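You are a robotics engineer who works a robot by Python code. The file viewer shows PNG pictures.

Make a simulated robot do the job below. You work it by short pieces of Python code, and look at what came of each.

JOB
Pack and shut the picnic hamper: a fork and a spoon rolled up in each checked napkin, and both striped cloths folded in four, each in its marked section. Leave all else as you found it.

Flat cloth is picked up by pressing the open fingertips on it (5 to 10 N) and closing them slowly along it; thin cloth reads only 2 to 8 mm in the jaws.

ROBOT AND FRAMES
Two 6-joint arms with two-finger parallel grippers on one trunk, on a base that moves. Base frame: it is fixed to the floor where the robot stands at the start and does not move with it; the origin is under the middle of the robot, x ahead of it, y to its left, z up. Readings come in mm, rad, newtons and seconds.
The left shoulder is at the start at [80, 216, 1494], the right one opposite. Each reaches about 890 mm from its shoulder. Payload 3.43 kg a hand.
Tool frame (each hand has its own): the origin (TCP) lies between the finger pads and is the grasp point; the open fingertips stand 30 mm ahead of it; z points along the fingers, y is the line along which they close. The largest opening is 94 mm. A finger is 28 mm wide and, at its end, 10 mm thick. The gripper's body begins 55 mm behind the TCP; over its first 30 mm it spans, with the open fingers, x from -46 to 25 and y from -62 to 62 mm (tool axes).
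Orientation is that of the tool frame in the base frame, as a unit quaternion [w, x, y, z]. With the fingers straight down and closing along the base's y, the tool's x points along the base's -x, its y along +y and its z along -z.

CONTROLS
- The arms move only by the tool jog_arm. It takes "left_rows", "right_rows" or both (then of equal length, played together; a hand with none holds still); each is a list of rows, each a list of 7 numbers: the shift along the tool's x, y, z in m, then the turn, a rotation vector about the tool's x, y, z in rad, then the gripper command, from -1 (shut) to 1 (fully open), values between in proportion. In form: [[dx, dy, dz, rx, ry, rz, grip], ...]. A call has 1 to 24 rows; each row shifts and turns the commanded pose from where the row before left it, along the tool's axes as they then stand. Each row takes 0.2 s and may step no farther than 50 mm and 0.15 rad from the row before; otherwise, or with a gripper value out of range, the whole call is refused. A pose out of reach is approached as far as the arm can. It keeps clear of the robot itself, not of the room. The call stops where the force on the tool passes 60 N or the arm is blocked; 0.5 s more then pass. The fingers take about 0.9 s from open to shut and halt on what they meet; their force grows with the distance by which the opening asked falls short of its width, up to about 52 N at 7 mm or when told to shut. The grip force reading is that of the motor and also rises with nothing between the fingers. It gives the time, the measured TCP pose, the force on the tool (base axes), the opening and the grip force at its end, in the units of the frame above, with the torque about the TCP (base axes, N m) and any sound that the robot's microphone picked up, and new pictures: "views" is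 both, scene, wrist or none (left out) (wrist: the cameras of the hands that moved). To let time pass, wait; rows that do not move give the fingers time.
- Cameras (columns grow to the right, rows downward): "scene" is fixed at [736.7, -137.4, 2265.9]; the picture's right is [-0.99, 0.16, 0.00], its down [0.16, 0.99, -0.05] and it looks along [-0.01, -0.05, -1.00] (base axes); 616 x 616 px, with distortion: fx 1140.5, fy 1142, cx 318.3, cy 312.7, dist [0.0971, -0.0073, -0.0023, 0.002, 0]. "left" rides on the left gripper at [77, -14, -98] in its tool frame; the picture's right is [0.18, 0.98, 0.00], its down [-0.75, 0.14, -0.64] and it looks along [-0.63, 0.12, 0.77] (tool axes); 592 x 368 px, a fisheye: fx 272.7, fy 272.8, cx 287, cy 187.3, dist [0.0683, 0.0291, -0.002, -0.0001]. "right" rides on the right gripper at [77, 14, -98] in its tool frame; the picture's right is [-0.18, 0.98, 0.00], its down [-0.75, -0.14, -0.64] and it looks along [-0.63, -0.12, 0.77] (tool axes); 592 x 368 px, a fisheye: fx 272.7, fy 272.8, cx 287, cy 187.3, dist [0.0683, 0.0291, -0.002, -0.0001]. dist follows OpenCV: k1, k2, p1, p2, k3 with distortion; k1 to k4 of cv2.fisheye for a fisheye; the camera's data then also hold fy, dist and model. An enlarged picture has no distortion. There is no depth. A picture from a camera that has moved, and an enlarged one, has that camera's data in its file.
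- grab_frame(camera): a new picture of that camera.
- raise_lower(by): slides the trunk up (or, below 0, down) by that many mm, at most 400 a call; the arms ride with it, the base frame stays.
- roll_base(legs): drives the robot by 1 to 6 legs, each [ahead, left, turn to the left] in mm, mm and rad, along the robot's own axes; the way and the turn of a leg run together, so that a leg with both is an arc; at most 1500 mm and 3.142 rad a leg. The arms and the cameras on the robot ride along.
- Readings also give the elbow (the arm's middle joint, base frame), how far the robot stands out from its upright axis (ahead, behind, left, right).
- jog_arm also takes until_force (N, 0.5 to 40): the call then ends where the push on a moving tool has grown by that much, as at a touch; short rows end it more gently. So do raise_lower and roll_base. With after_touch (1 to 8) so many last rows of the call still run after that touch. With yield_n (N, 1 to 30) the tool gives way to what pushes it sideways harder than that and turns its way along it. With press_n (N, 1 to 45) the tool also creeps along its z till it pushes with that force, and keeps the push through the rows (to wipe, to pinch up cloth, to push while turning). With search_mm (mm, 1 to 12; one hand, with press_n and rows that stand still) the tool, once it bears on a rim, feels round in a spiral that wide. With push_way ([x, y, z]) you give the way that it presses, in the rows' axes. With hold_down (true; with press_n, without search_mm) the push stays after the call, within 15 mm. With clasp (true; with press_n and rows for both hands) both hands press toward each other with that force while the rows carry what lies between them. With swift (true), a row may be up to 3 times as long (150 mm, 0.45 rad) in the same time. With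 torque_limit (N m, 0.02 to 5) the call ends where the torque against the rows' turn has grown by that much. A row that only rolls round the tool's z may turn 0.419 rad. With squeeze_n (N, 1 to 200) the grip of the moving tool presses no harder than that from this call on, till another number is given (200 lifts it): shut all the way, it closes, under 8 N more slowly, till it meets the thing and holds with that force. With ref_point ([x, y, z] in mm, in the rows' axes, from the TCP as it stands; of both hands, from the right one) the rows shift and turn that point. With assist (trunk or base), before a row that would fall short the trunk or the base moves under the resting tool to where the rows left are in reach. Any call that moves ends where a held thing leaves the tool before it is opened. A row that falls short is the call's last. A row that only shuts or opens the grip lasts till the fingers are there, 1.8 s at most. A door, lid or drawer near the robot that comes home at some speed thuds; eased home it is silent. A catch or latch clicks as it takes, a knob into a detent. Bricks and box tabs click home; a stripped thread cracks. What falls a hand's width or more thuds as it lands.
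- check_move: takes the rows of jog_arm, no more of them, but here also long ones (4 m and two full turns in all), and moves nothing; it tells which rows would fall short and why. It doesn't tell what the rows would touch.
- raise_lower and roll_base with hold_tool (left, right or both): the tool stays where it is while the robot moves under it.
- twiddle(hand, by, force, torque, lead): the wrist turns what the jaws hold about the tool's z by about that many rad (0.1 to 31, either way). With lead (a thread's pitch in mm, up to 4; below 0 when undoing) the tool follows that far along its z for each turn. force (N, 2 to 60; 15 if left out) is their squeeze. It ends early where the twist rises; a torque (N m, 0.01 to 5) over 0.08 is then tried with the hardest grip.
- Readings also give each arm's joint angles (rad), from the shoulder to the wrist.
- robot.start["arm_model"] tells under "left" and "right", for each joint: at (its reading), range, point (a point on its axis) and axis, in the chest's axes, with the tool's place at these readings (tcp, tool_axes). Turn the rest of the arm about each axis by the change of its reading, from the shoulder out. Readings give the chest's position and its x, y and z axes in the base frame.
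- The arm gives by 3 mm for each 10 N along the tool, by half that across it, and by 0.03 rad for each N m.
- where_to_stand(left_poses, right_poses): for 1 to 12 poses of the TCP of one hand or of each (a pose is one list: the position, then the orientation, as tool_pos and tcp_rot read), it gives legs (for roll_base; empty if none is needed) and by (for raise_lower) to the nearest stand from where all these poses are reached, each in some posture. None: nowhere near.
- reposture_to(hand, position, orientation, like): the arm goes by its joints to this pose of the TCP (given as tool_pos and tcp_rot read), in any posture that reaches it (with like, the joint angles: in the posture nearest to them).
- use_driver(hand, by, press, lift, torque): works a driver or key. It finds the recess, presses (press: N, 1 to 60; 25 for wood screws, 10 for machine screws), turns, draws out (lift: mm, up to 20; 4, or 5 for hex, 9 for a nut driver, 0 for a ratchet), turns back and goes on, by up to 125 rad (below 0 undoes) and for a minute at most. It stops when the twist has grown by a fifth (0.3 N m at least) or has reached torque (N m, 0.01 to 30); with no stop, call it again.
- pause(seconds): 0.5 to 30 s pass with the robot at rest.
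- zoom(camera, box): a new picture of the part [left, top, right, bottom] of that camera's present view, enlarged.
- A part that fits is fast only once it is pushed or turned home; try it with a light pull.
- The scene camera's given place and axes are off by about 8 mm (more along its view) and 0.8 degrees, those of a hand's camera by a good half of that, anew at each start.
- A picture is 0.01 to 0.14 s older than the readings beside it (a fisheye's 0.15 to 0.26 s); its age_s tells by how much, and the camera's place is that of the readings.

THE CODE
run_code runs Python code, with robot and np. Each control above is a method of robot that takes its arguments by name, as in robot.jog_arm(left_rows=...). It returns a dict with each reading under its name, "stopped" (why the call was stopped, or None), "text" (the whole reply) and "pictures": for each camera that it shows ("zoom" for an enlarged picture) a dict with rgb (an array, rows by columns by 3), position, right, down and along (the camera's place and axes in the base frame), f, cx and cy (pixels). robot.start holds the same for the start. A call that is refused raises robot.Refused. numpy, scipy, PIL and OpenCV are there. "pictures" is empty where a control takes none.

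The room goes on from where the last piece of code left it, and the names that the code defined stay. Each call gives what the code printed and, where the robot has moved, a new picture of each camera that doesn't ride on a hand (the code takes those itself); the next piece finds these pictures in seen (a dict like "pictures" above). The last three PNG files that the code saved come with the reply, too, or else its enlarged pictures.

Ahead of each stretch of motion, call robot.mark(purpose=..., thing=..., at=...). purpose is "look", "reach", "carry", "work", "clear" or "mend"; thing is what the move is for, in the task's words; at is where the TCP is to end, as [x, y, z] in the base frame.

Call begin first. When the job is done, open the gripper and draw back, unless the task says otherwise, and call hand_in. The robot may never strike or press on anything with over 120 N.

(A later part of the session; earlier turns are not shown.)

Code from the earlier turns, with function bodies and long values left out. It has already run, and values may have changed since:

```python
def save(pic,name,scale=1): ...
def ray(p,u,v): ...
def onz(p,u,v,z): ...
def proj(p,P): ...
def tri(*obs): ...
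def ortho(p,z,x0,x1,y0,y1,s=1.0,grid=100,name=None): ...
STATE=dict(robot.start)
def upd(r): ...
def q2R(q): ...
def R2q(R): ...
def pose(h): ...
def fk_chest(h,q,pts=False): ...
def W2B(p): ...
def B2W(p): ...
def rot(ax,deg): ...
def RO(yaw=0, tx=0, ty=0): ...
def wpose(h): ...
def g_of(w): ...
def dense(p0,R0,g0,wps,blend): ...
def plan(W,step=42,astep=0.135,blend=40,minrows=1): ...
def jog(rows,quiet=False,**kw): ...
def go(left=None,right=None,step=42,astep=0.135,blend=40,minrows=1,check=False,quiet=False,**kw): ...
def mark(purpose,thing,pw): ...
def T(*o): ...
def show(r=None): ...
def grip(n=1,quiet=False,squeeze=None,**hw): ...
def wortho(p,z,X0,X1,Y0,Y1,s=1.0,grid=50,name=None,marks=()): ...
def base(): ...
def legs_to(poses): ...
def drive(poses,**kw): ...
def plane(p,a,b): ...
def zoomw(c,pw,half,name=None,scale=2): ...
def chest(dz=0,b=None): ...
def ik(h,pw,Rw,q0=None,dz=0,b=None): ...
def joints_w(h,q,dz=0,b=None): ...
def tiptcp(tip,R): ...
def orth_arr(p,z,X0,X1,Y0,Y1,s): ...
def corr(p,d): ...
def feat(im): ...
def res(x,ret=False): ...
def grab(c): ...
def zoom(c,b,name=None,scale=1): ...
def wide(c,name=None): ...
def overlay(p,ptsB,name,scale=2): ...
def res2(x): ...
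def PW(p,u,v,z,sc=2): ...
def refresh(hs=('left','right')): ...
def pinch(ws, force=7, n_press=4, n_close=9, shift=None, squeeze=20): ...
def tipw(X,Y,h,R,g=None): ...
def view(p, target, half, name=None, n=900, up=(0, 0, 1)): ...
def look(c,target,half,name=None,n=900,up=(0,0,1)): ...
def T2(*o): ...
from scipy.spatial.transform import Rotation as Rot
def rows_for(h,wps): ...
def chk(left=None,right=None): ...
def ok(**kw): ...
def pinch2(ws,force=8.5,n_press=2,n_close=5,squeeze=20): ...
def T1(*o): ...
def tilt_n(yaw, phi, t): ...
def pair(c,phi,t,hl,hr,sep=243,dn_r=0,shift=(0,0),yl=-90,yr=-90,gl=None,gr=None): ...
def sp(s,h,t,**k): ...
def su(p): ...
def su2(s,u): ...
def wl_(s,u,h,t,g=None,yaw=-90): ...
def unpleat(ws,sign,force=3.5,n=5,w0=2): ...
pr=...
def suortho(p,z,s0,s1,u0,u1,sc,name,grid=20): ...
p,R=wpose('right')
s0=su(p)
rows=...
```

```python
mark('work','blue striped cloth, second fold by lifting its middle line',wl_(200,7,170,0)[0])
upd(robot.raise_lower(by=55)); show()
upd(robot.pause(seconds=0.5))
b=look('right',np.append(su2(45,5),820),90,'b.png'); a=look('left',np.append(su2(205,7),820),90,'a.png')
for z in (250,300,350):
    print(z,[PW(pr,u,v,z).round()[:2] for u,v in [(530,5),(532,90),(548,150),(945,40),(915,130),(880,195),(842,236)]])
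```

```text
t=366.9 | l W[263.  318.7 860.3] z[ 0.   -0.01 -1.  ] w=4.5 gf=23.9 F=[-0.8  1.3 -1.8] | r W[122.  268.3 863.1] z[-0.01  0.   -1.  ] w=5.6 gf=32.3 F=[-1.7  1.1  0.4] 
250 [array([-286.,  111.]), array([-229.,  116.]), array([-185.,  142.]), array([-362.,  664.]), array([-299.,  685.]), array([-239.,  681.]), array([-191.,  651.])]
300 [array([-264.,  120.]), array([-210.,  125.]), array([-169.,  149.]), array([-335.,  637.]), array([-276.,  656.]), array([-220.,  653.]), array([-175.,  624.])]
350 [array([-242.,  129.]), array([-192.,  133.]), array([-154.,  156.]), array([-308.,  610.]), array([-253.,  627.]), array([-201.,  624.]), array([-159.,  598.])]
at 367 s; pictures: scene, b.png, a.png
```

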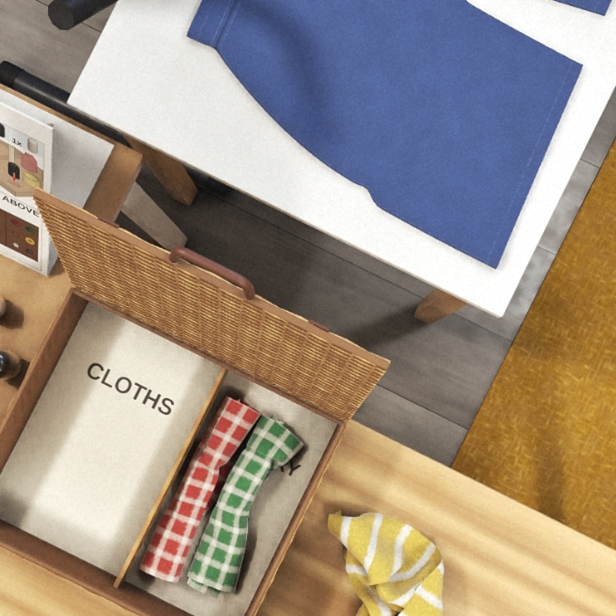

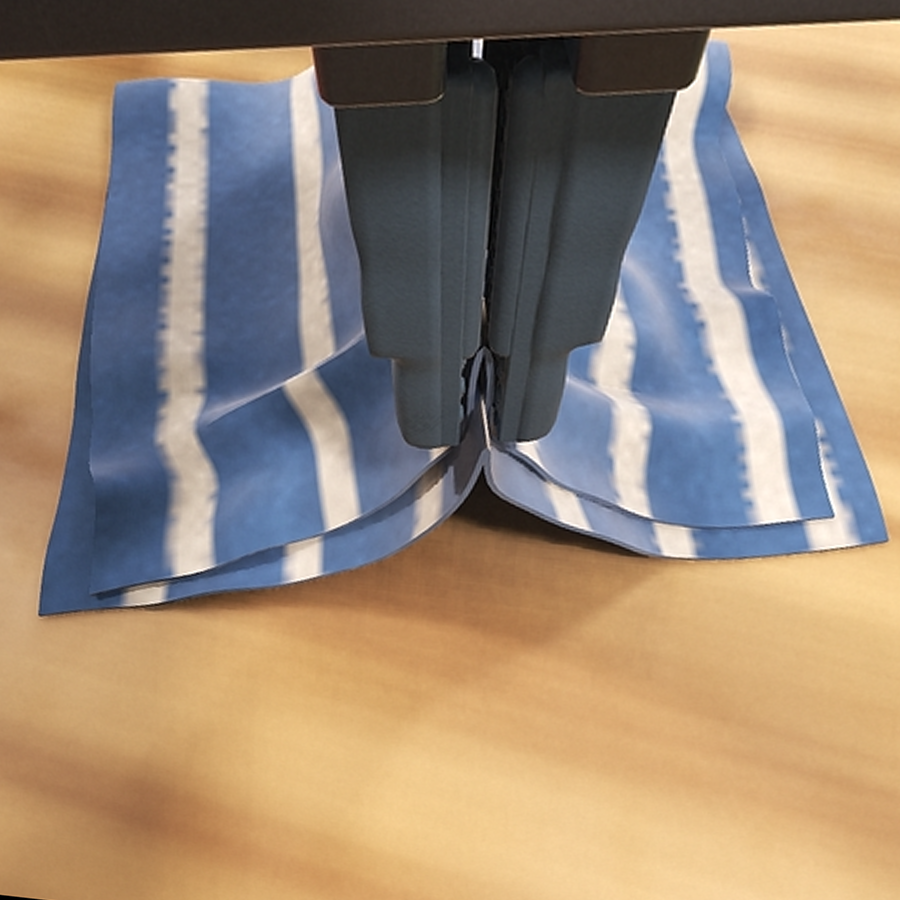

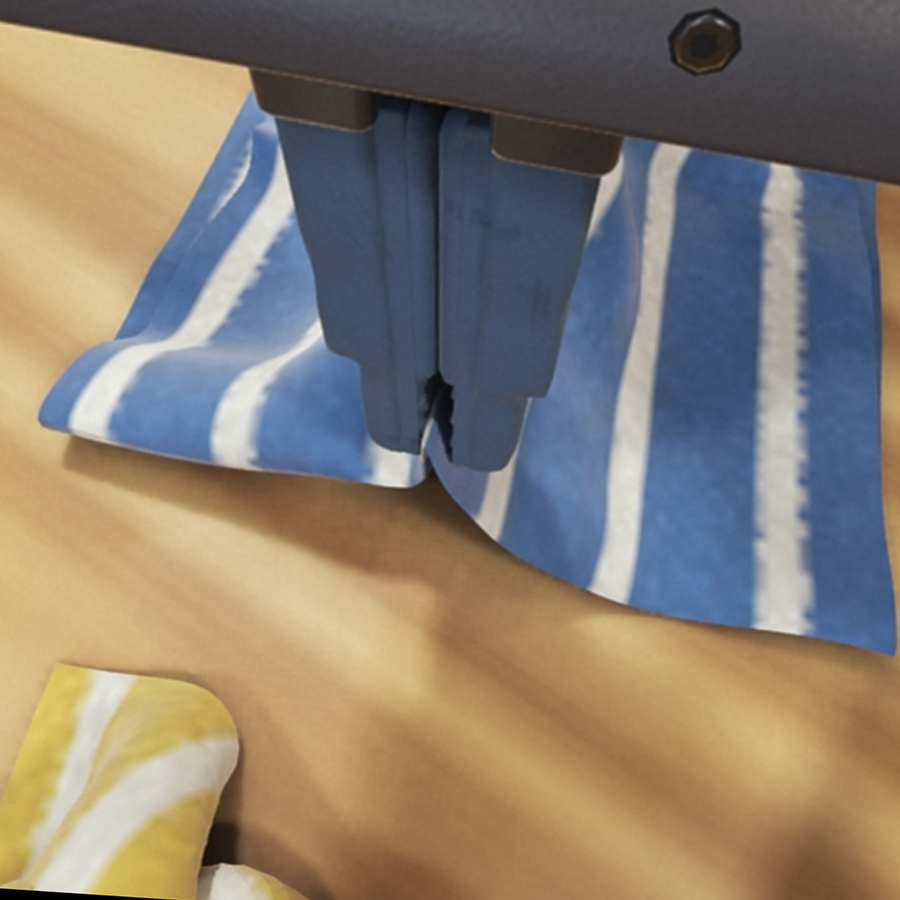

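```python
def pair2(c,ang,h,tf=0,ts=0,sep=149,gl=None,gr=None,dh=0):
    a=np.radians(ang); v=np.array([np.cos(a),np.sin(a),0.]); n=np.array([np.sin(a),-np.cos(a),0.])
    T=Rot.from_rotvec(-v*np.radians(tf)).as_matrix()@Rot.from_rotvec(n*np.radians(ts)).as_matrix()
    c=np.array(c,float); l=c+v[:2]*sep/2; r=c-v[:2]*sep/2
    return tipw(l[0],l[1],h+dh,T@RO(ang-180),gl),tipw(r[0],r[1],h,T@RO(ang),gr)
print(pair2((0,0),90,0,30,8)[0][1][:,2], pair2((0,0),90,0,30,8)[1][1][:,2])
upd(robot.raise_lower(by=115)); show(); print(STATE['chest position'])
B0=base(); B1=np.array([-215,490,np.radians(6)])
def to_now(pt,B0,B1):
    d=np.array(pt,float)-B1[:2]; a=B0[2]-B1[2]
    return B0[:2]+np.array([[np.cos(a),-np.sin(a)],[np.sin(a),np.cos(a)]])@d
cf=to_now((532,764),B0,B1); af=90+np.degrees(B0[2]-B1[2]); print(cf,af)
S=[pair2((232,340),45,222,10,0),pair2((330,455),68,238,24,4),pair2(cf,af,238,35,8)]
L_=[s[0] for s in S]; R_=[s[1] for s in S]
mark('carry','blue striped cloth, folded in four',np.array([405,840,825.]))
if ok(left=L_,right=R_,step=34):
    go(left=L_,right=R_,step=34)
    upd(robot.pause(seconds=0.6))
    pl=wide('left','l.png'); pr=wide('right','r.png')
    zs=zoom('scene',[0,80,200,480],'z.png',1.2)
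```

```text
[ 0.49513403  0.1391731  -0.8575973 ] [ 0.49513403  0.1391731  -0.8575973 ]
t=369.4 | l W[263.3 318.6 975.2] z[ 0.   -0.01 -1.  ] w=4.5 gf=23.3 F=[-1.4 -0.1 -0.5] | r W[122.2 268.6 977.2] z[-0.01  0.   -1.  ] w=5.6 gf=31.5 F=[ 0.5  0.6 -0.6] 
[1168.4, 723.0, 1456.9]
[426.54676461 561.20584592] 81.67311590631334
13 every row is in reach
t=373.4 | l W[ 420.1  632.8 1044.4] z[ 0.58  0.06 -0.81] w=4.5 gf=22.9 F=[-0.8  0.6  1.7] | r W[ 396.2  486.5 1043.5] z[ 0.58  0.06 -0.81] w=3.5 gf=30.3 F=[-2.9  2.2 -0.2]
at 374 s; pictures: scene, l.png, r.png, z.png
```

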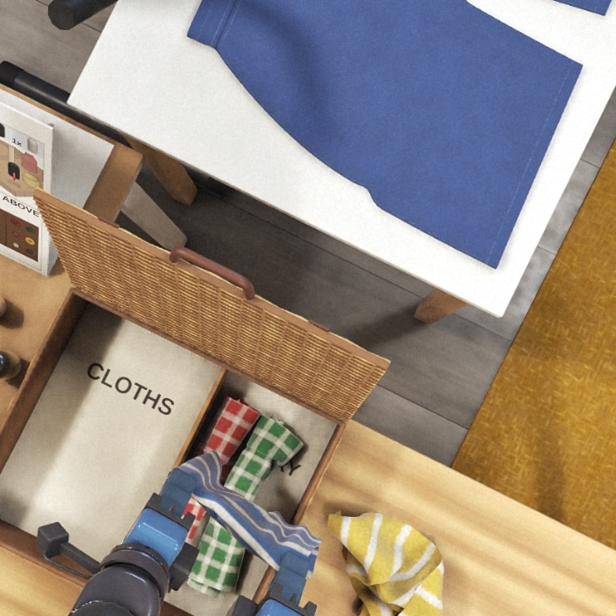

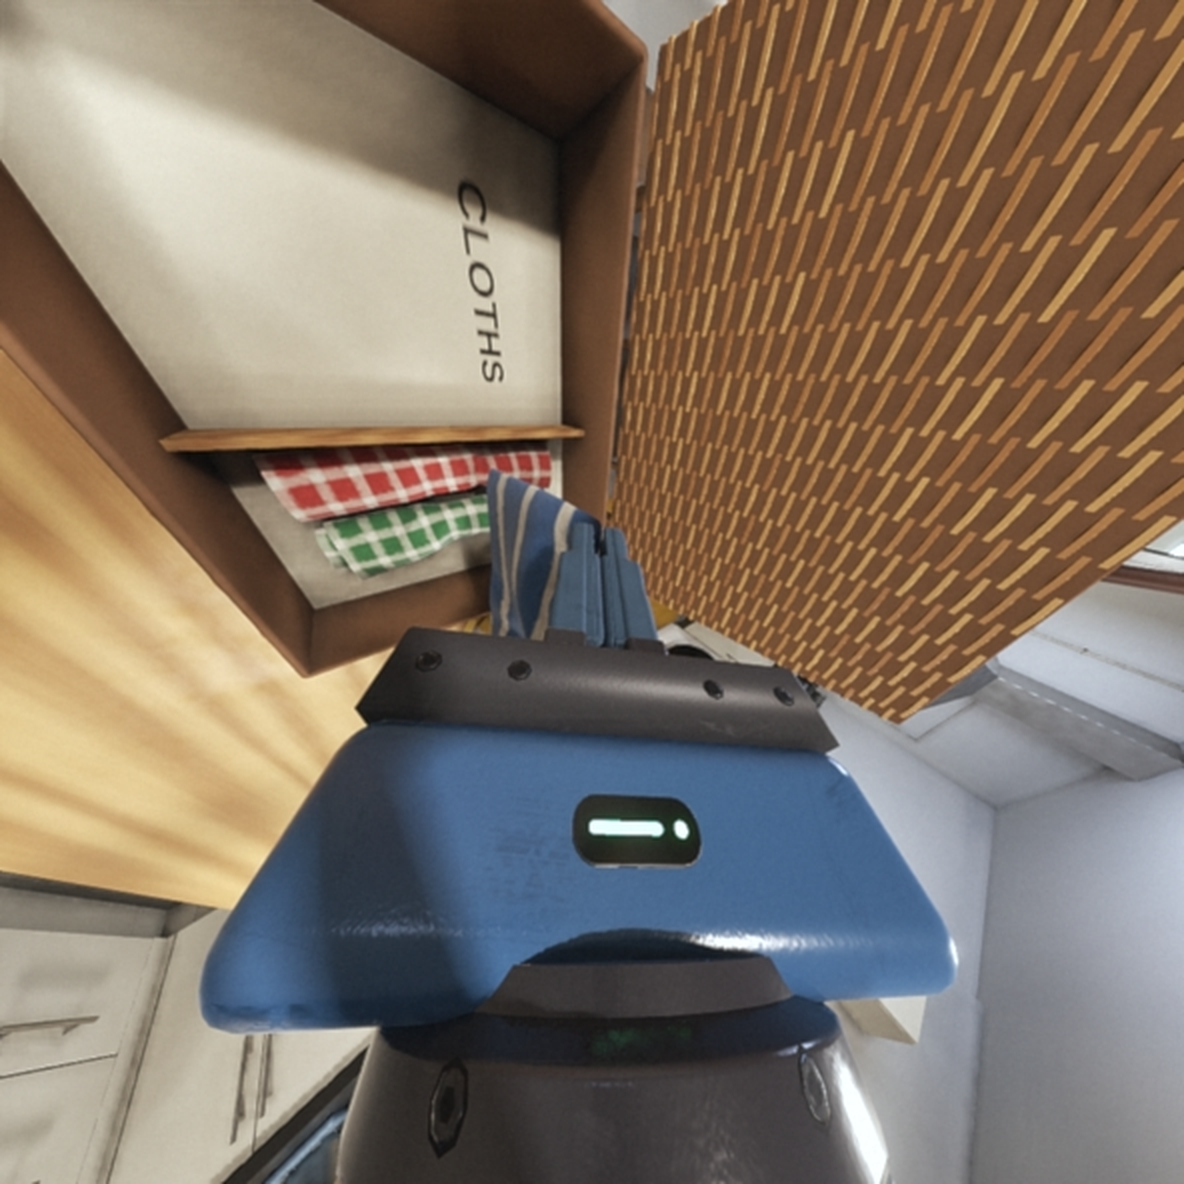

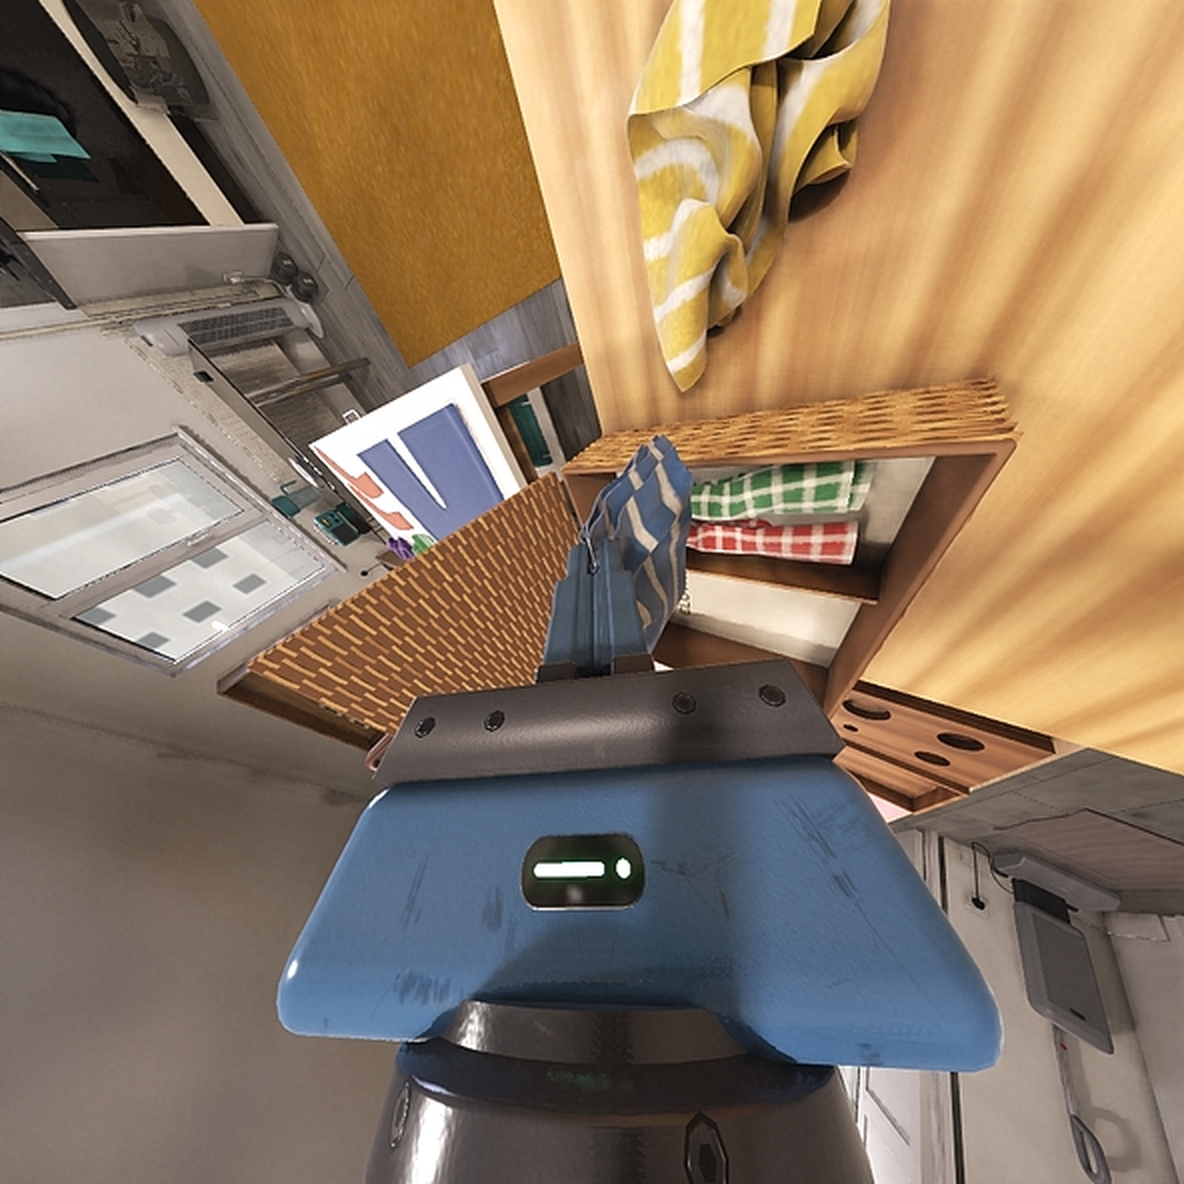

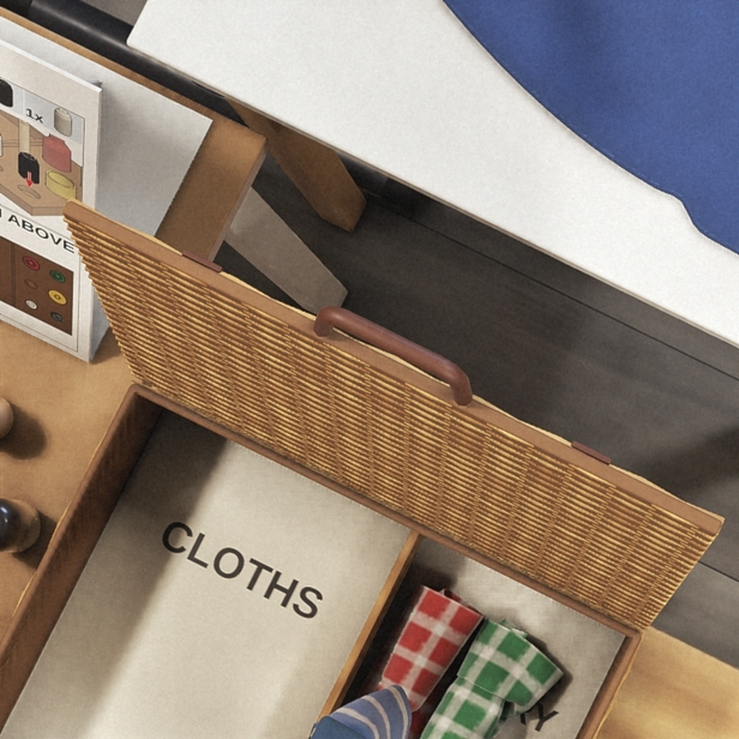

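```python
p,R=wpose('right'); t=p+30*R[:,2]
b=look('right',t+np.array([0,0,-45.]),85,'b.png')
p,R=wpose('left'); t=p+30*R[:,2]
a=look('left',t+np.array([0,-30,-55.]),85,'a.png')
zs=zoom('scene',[160,440,336,616],'z.png',1.5)
```

```text
at 374 s; pictures: b.png, a.png, z.png
```

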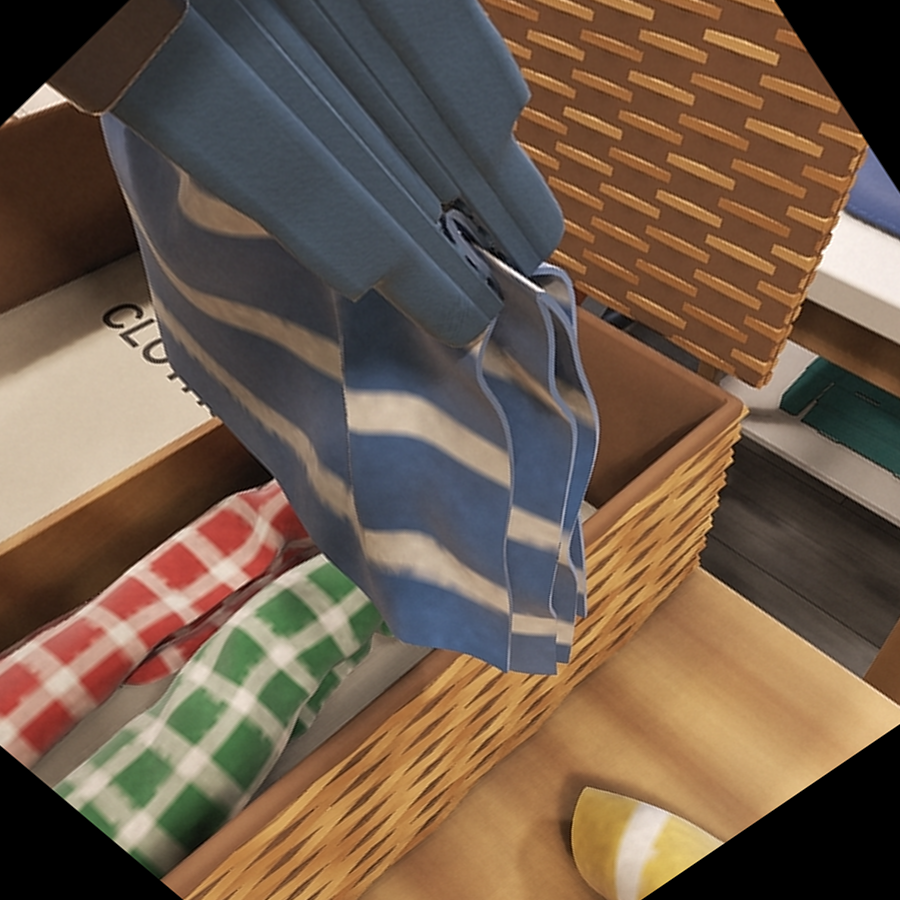

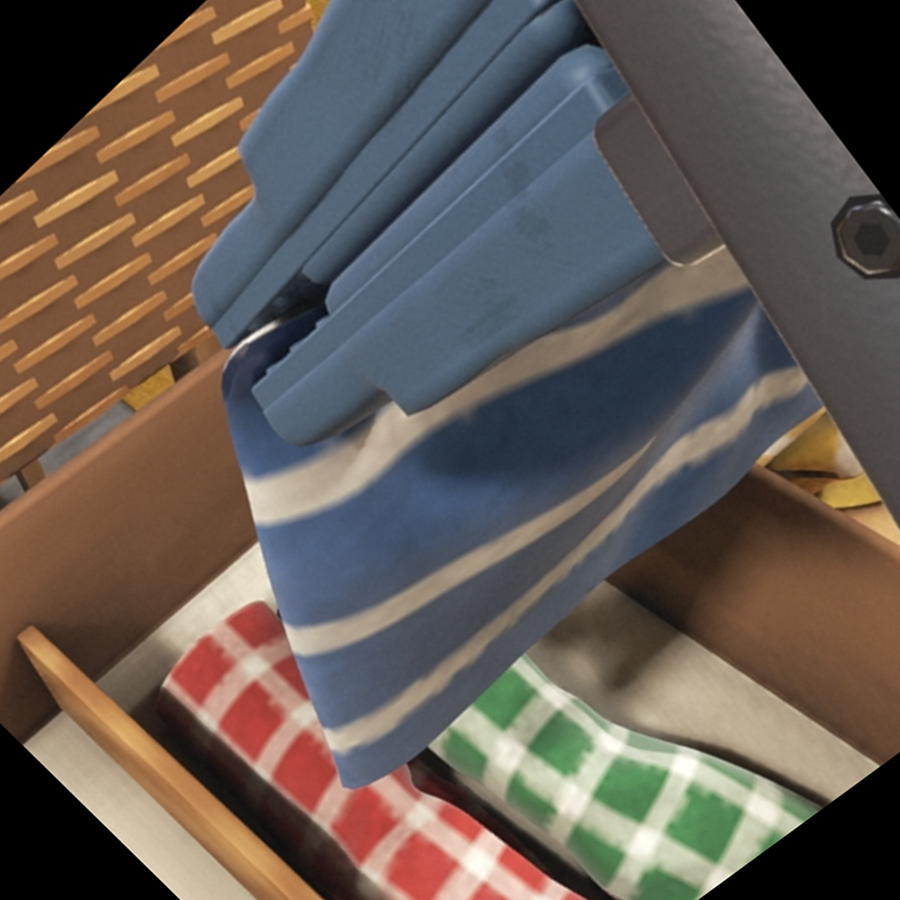

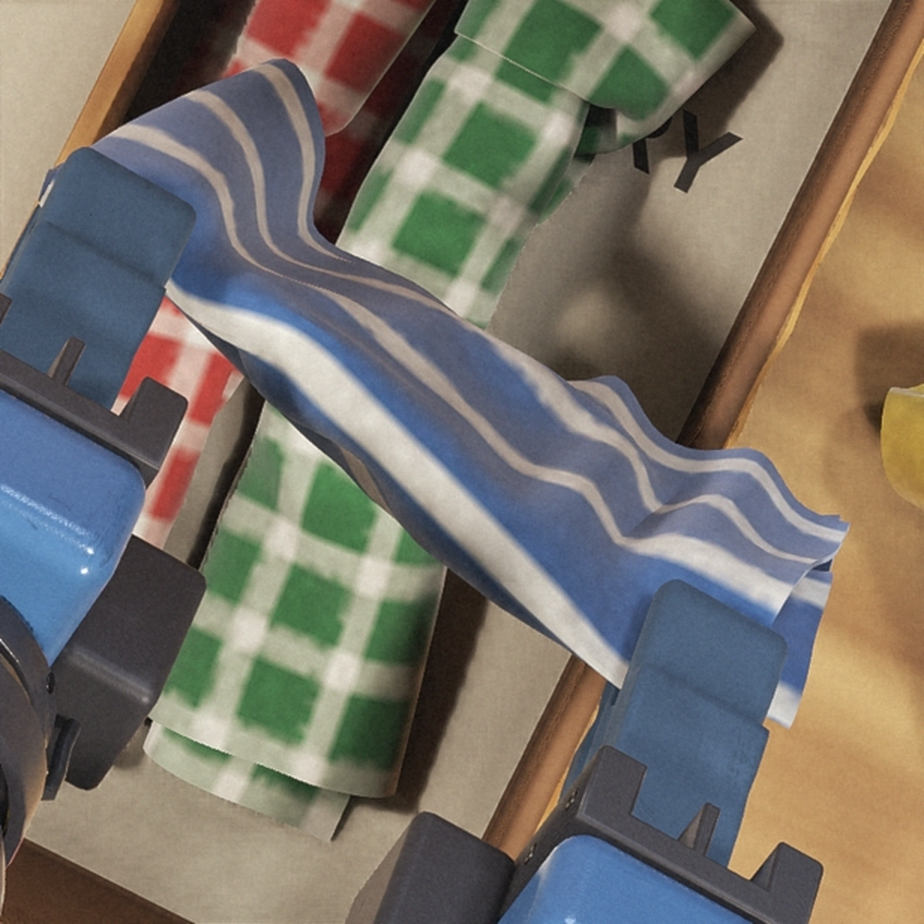

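```python
ps=grab('scene')
for n,(u,v) in dict(dark_base=(21,368),dark_top=(9,365),white=(6,307),card_bot=(49,274),card_top=(54,125),rimBL=(73,288),rimBR=(345,423)).items():
    print(n,[(z,PW(ps,u,v,z,sc=1).round()[:2].tolist()) for z in (780,880,950,1050)])
print('floor corners',[PW(pl,u,v,784).round(1) for u,v in [(557,139),(560,424),(187,428)]])
print('rim',[PW(pl,u,v,878).round(1) for u,v in [(632,62),(645,45),(585,0)]])
print('divider',[PW(pl,u,v,830).round(1) for u,v in [(584,432),(160,443)]])
```

```text
dark_base [(780, [437.0, 894.0]), (880, [448.0, 871.0]), (950, [455.0, 854.0]), (1050, [466.0, 831.0])]
dark_top [(780, [433.0, 910.0]), (880, [445.0, 885.0]), (950, [452.0, 868.0]), (1050, [464.0, 844.0])]
white [(780, [498.0, 948.0]), (880, [505.0, 921.0]), (950, [510.0, 902.0]), (1050, [517.0, 875.0])]
card_bot [(780, [561.0, 918.0]), (880, [564.0, 893.0]), (950, [566.0, 875.0]), (1050, [568.0, 850.0])]
card_top [(780, [738.0, 1000.0]), (880, [729.0, 970.0]), (950, [722.0, 948.0]), (1050, [713.0, 918.0])]
rimBL [(780, [559.0, 882.0]), (880, [562.0, 859.0]), (950, [564.0, 843.0]), (1050, [566.0, 821.0])]
rimBR [(780, [560.0, 487.0]), (880, [563.0, 491.0]), (950, [564.0, 494.0]), (1050, [567.0, 498.0])]
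floor corners [array([556.6, 860.7, 784. ]), array([558.3, 664.8, 784. ]), array([262.6, 663. , 784. ])]
rim [array([551.4, 857.3, 878. ]), array([560.1, 865.5, 878. ]), array([517.3, 862. , 878. ])]
divider [array([562. , 662.1, 830. ]), array([261., 661., 830.])]
at 374 s; pictures: none, as the robot has not moved
```

```python
drive([(B1[0],B1[1],6)]); upd(robot.pause(seconds=0.8)); print(base()); show()
for h in ('left','right'):
    p,R=wpose(h); print(h,(p+30*R[:,2]).round(1))
pl=wide('left','l.png'); pr=wide('right','r.png')
zs=zoom('scene',[0,260,300,560],'z.png',1.5)
```

```text
legs [[140.25, 87.36, 0.15]] base [-216.  488.] 6.2
t=376.6 | l W[ 510.4  833.5 1045.7] z[ 0.57  0.15 -0.81] w=4.5 gf=22.7 F=[ 1.1 -0.5  0.8] | r W[ 507.9  686.2 1045.2] z[ 0.57  0.14 -0.81] w=3.5 gf=29.9 F=[-2.   1.8 -1.2] 
[-215.17912564  487.82370165    0.11038821]
t=377.5 | l W[ 512.   835.4 1044.1] z[ 0.57  0.14 -0.81] w=4.5 gf=23.2 F=[-1.2  0.3  1.6] | r W[ 509.6  688.  1043.9] z[ 0.57  0.14 -0.81] w=3.5 gf=30.9 F=[-3.   0.4 -0.3] 
left [ 529.   839.7 1019.8]
right [ 526.7  692.2 1019.6]
at 378 s; pictures: scene, l.png, r.png, z.png
```

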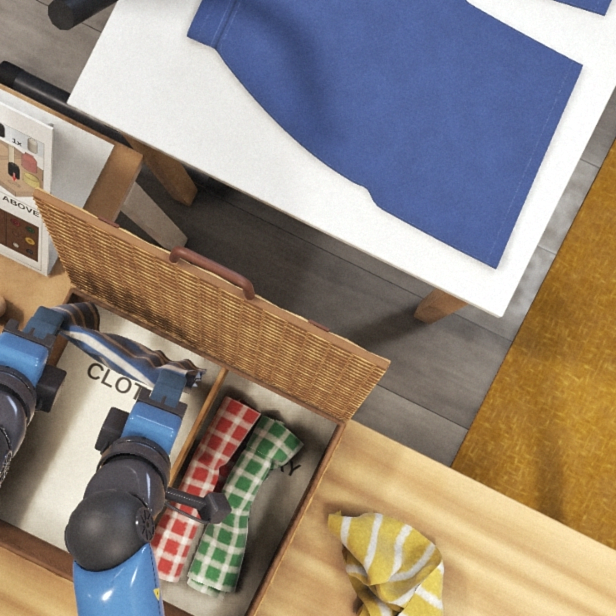

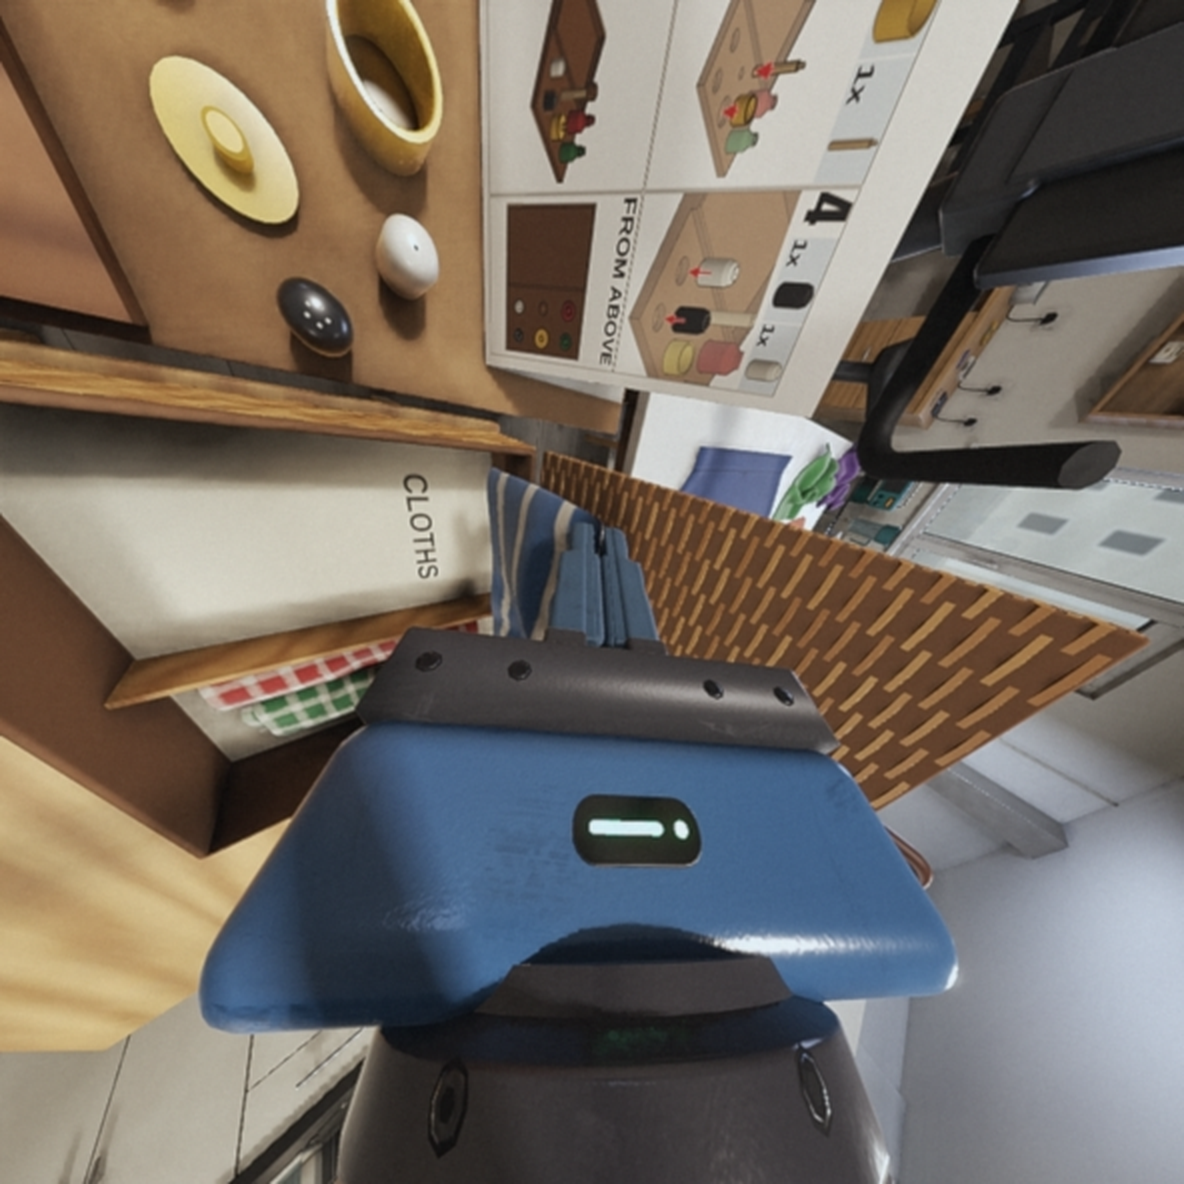

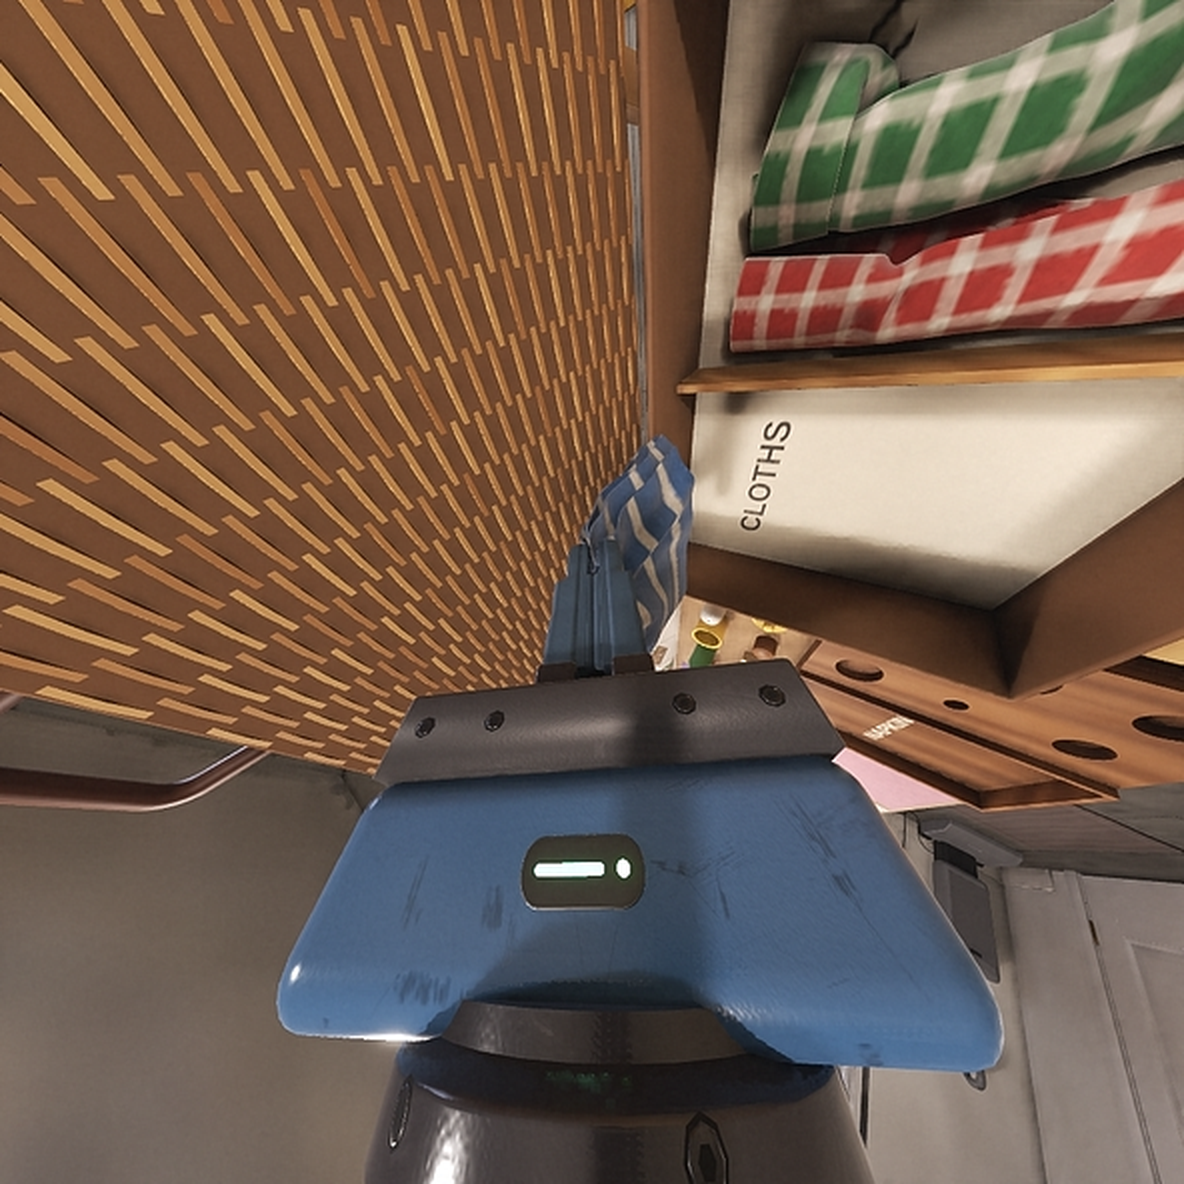

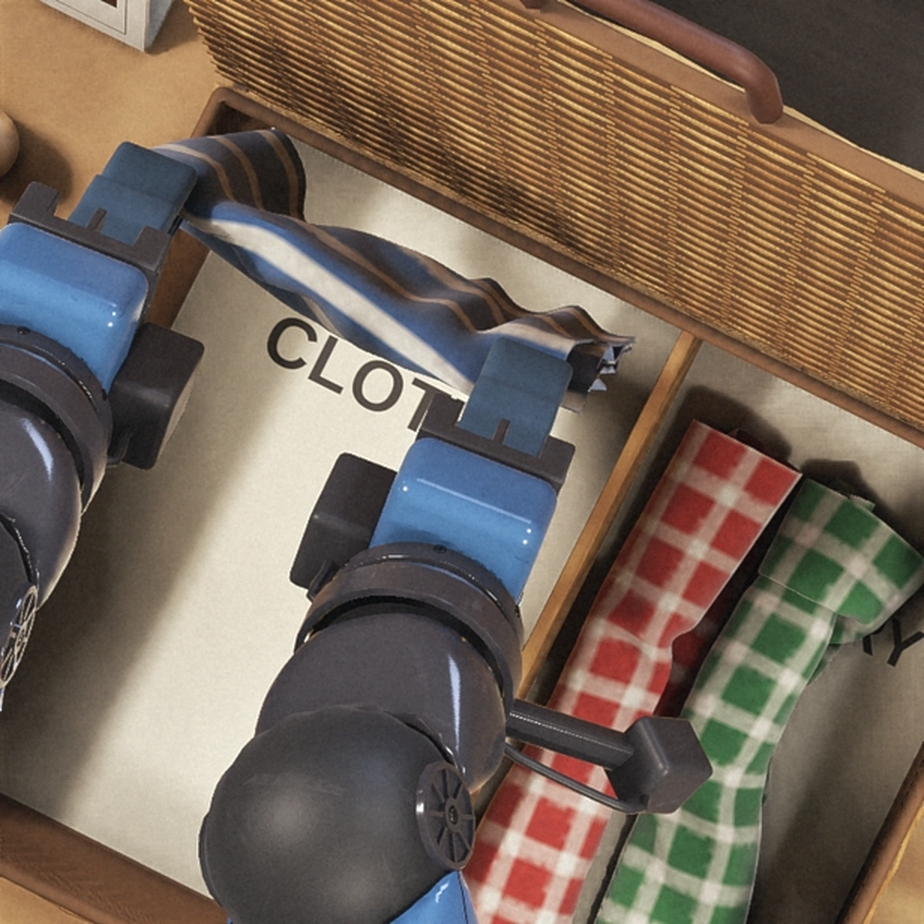

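```python
for z in (885,900,915):
    print(z,'scene L',PW(zs,275,128,z,sc=1.5).round(),'scene R',PW(zs,632,338,z,sc=1.5).round(),'Lcam',PW(pl,493,467,z).round(),'Rcam',PW(pr,660,436,z).round())
print('rim inner scene',PW(zs,400,182,878,sc=1.5).round(),PW(zs,225,100,878,sc=1.5).round())
print('left rim',[PW(pl,u,v,878).round(1) for u,v in [(0,400),(250,425),(500,450)]])
print('divider R',[PW(pr,u,v,830).round(1) for u,v in [(680,392),(1180,372)]], 'floor', [PW(pr,u,v,784).round(1) for u,v in [(697,395),(690,543),(993,610),(715,150)]])
LidR2=look('right',np.array([620,680,1150.]),130,'a.png'); LidL2=look('left',np.array([610,760,1080.]),240,'b.png'); PLlid,PRlid=pl,pr
```

```text
885 scene L [557. 833. 885.] scene R [545. 670. 885.] Lcam [524. 851. 885.] Rcam [553. 681. 885.]
900 scene L [557. 830. 900.] scene R [546. 669. 900.] Lcam [518. 854. 900.] Rcam [546. 675. 900.]
915 scene L [557. 827. 915.] scene R [547. 668. 915.] Lcam [513. 857. 915.] Rcam [540. 669. 915.]
rim inner scene [559. 780. 878.] [557. 857. 878.]
left rim [array([331.9, 860.4, 878. ]), array([397. , 861.3, 878. ]), array([532.3, 863.2, 878. ])]
divider R [array([559.9, 666.8, 830. ]), array([327.1, 663.9, 830. ])] floor [array([560.1, 682.1, 784. ]), array([550. , 863.4, 784. ]), array([262.5, 858. , 784. ]), array([563.3, 550.3, 784. ])]
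at 378 s; pictures: a.png, b.png
```

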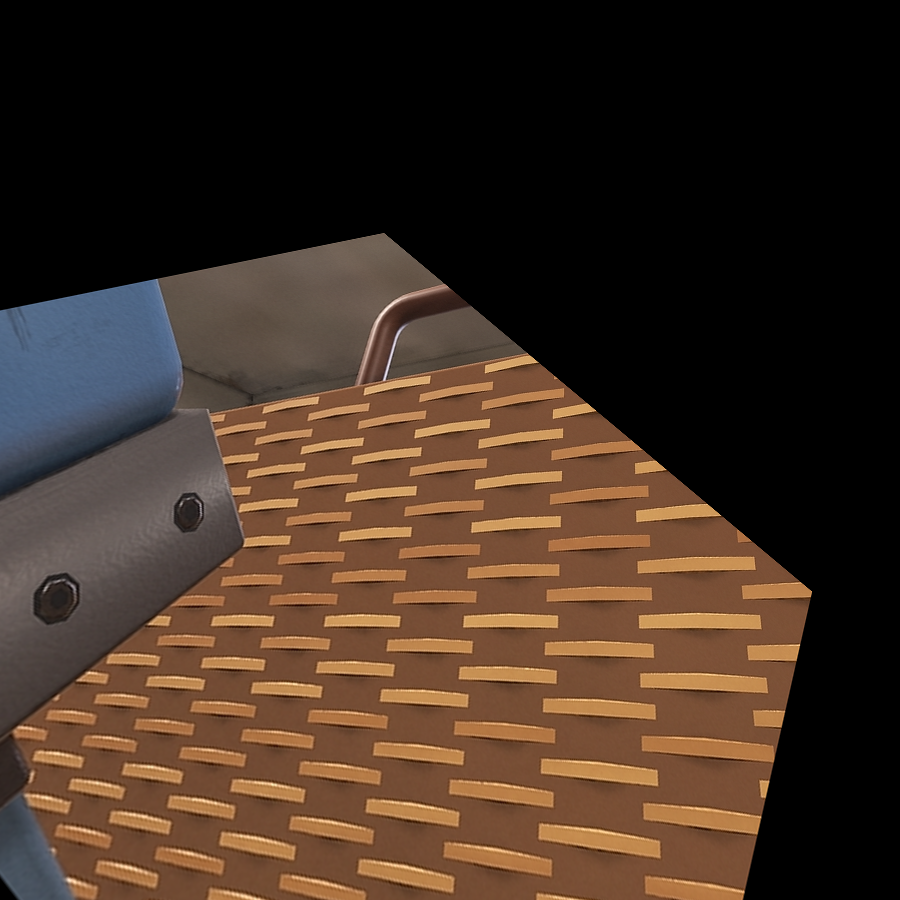

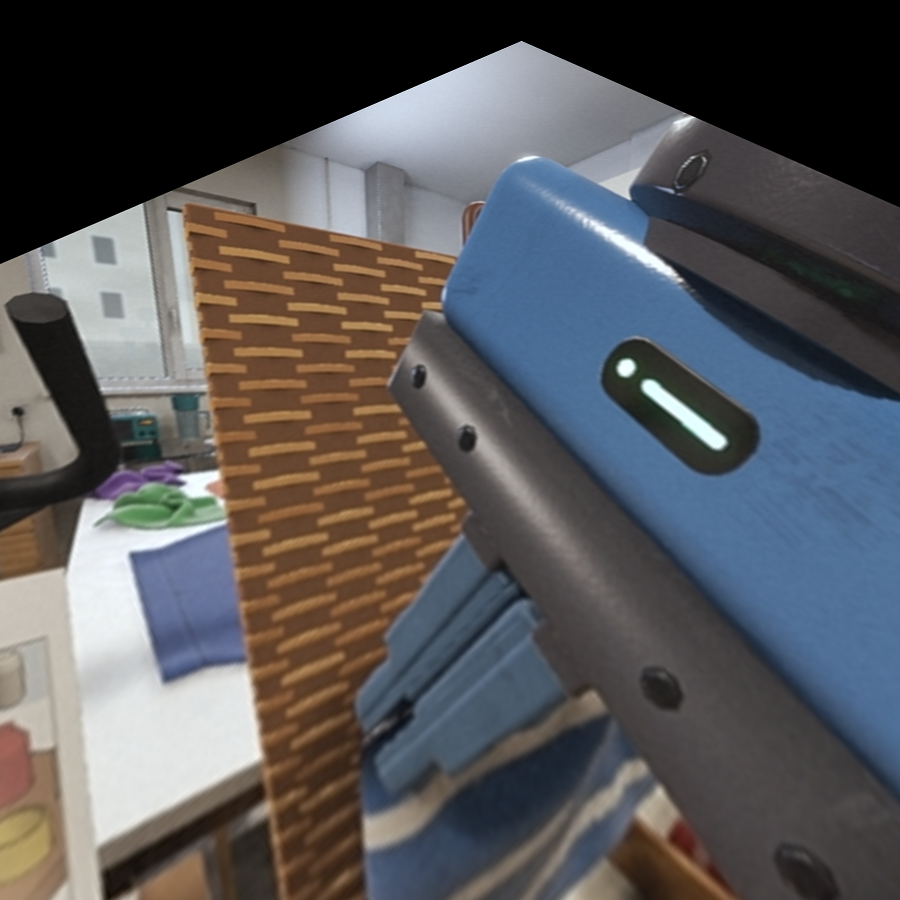

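```python
S=pair2((514,764.5),90,238,34,8,sep=148)
go(left=[S[0]],right=[S[1]],step=10,quiet=True)
upd(robot.raise_lower(by=-112)); show(); print(STATE['chest position'])
upd(robot.pause(seconds=0.5))
zs=zoom('scene',[0,260,300,560],'z.png',1.5)
p,R=wpose('right'); b=look('right',p+30*R[:,2]+np.array([0,30,-70.]),110,'b.png')
p,R=wpose('left'); a=look('left',p+30*R[:,2]+np.array([0,-30,-70.]),110,'a.png')
S=[pair2((497,764.5),90,110,33,8,sep=148),pair2((455,764.5),90,66,29,7,sep=148),pair2((424,764.5),90,28,25,6,sep=148),pair2((416,764.5),90,15,24,5,sep=148)]
L_=[s[0] for s in S]; R_=[s[1] for s in S]
ok(left=L_,right=R_,step=20,blend=15)
```

```text
t=381.0 | l W[496.7 833.3 931.5] z[ 0.56  0.14 -0.82] w=4.5 gf=22.7 F=[ 1.4 -0.8  1.6] | r W[496.8 685.6 931.2] z[ 0.56  0.14 -0.82] w=3.5 gf=29.9 F=[-2.9  2.8 -0.9] 
[1164.8, 560.7, 1345.6]
8 every row is in reach
at 382 s; pictures: scene, z.png, b.png, a.png
```

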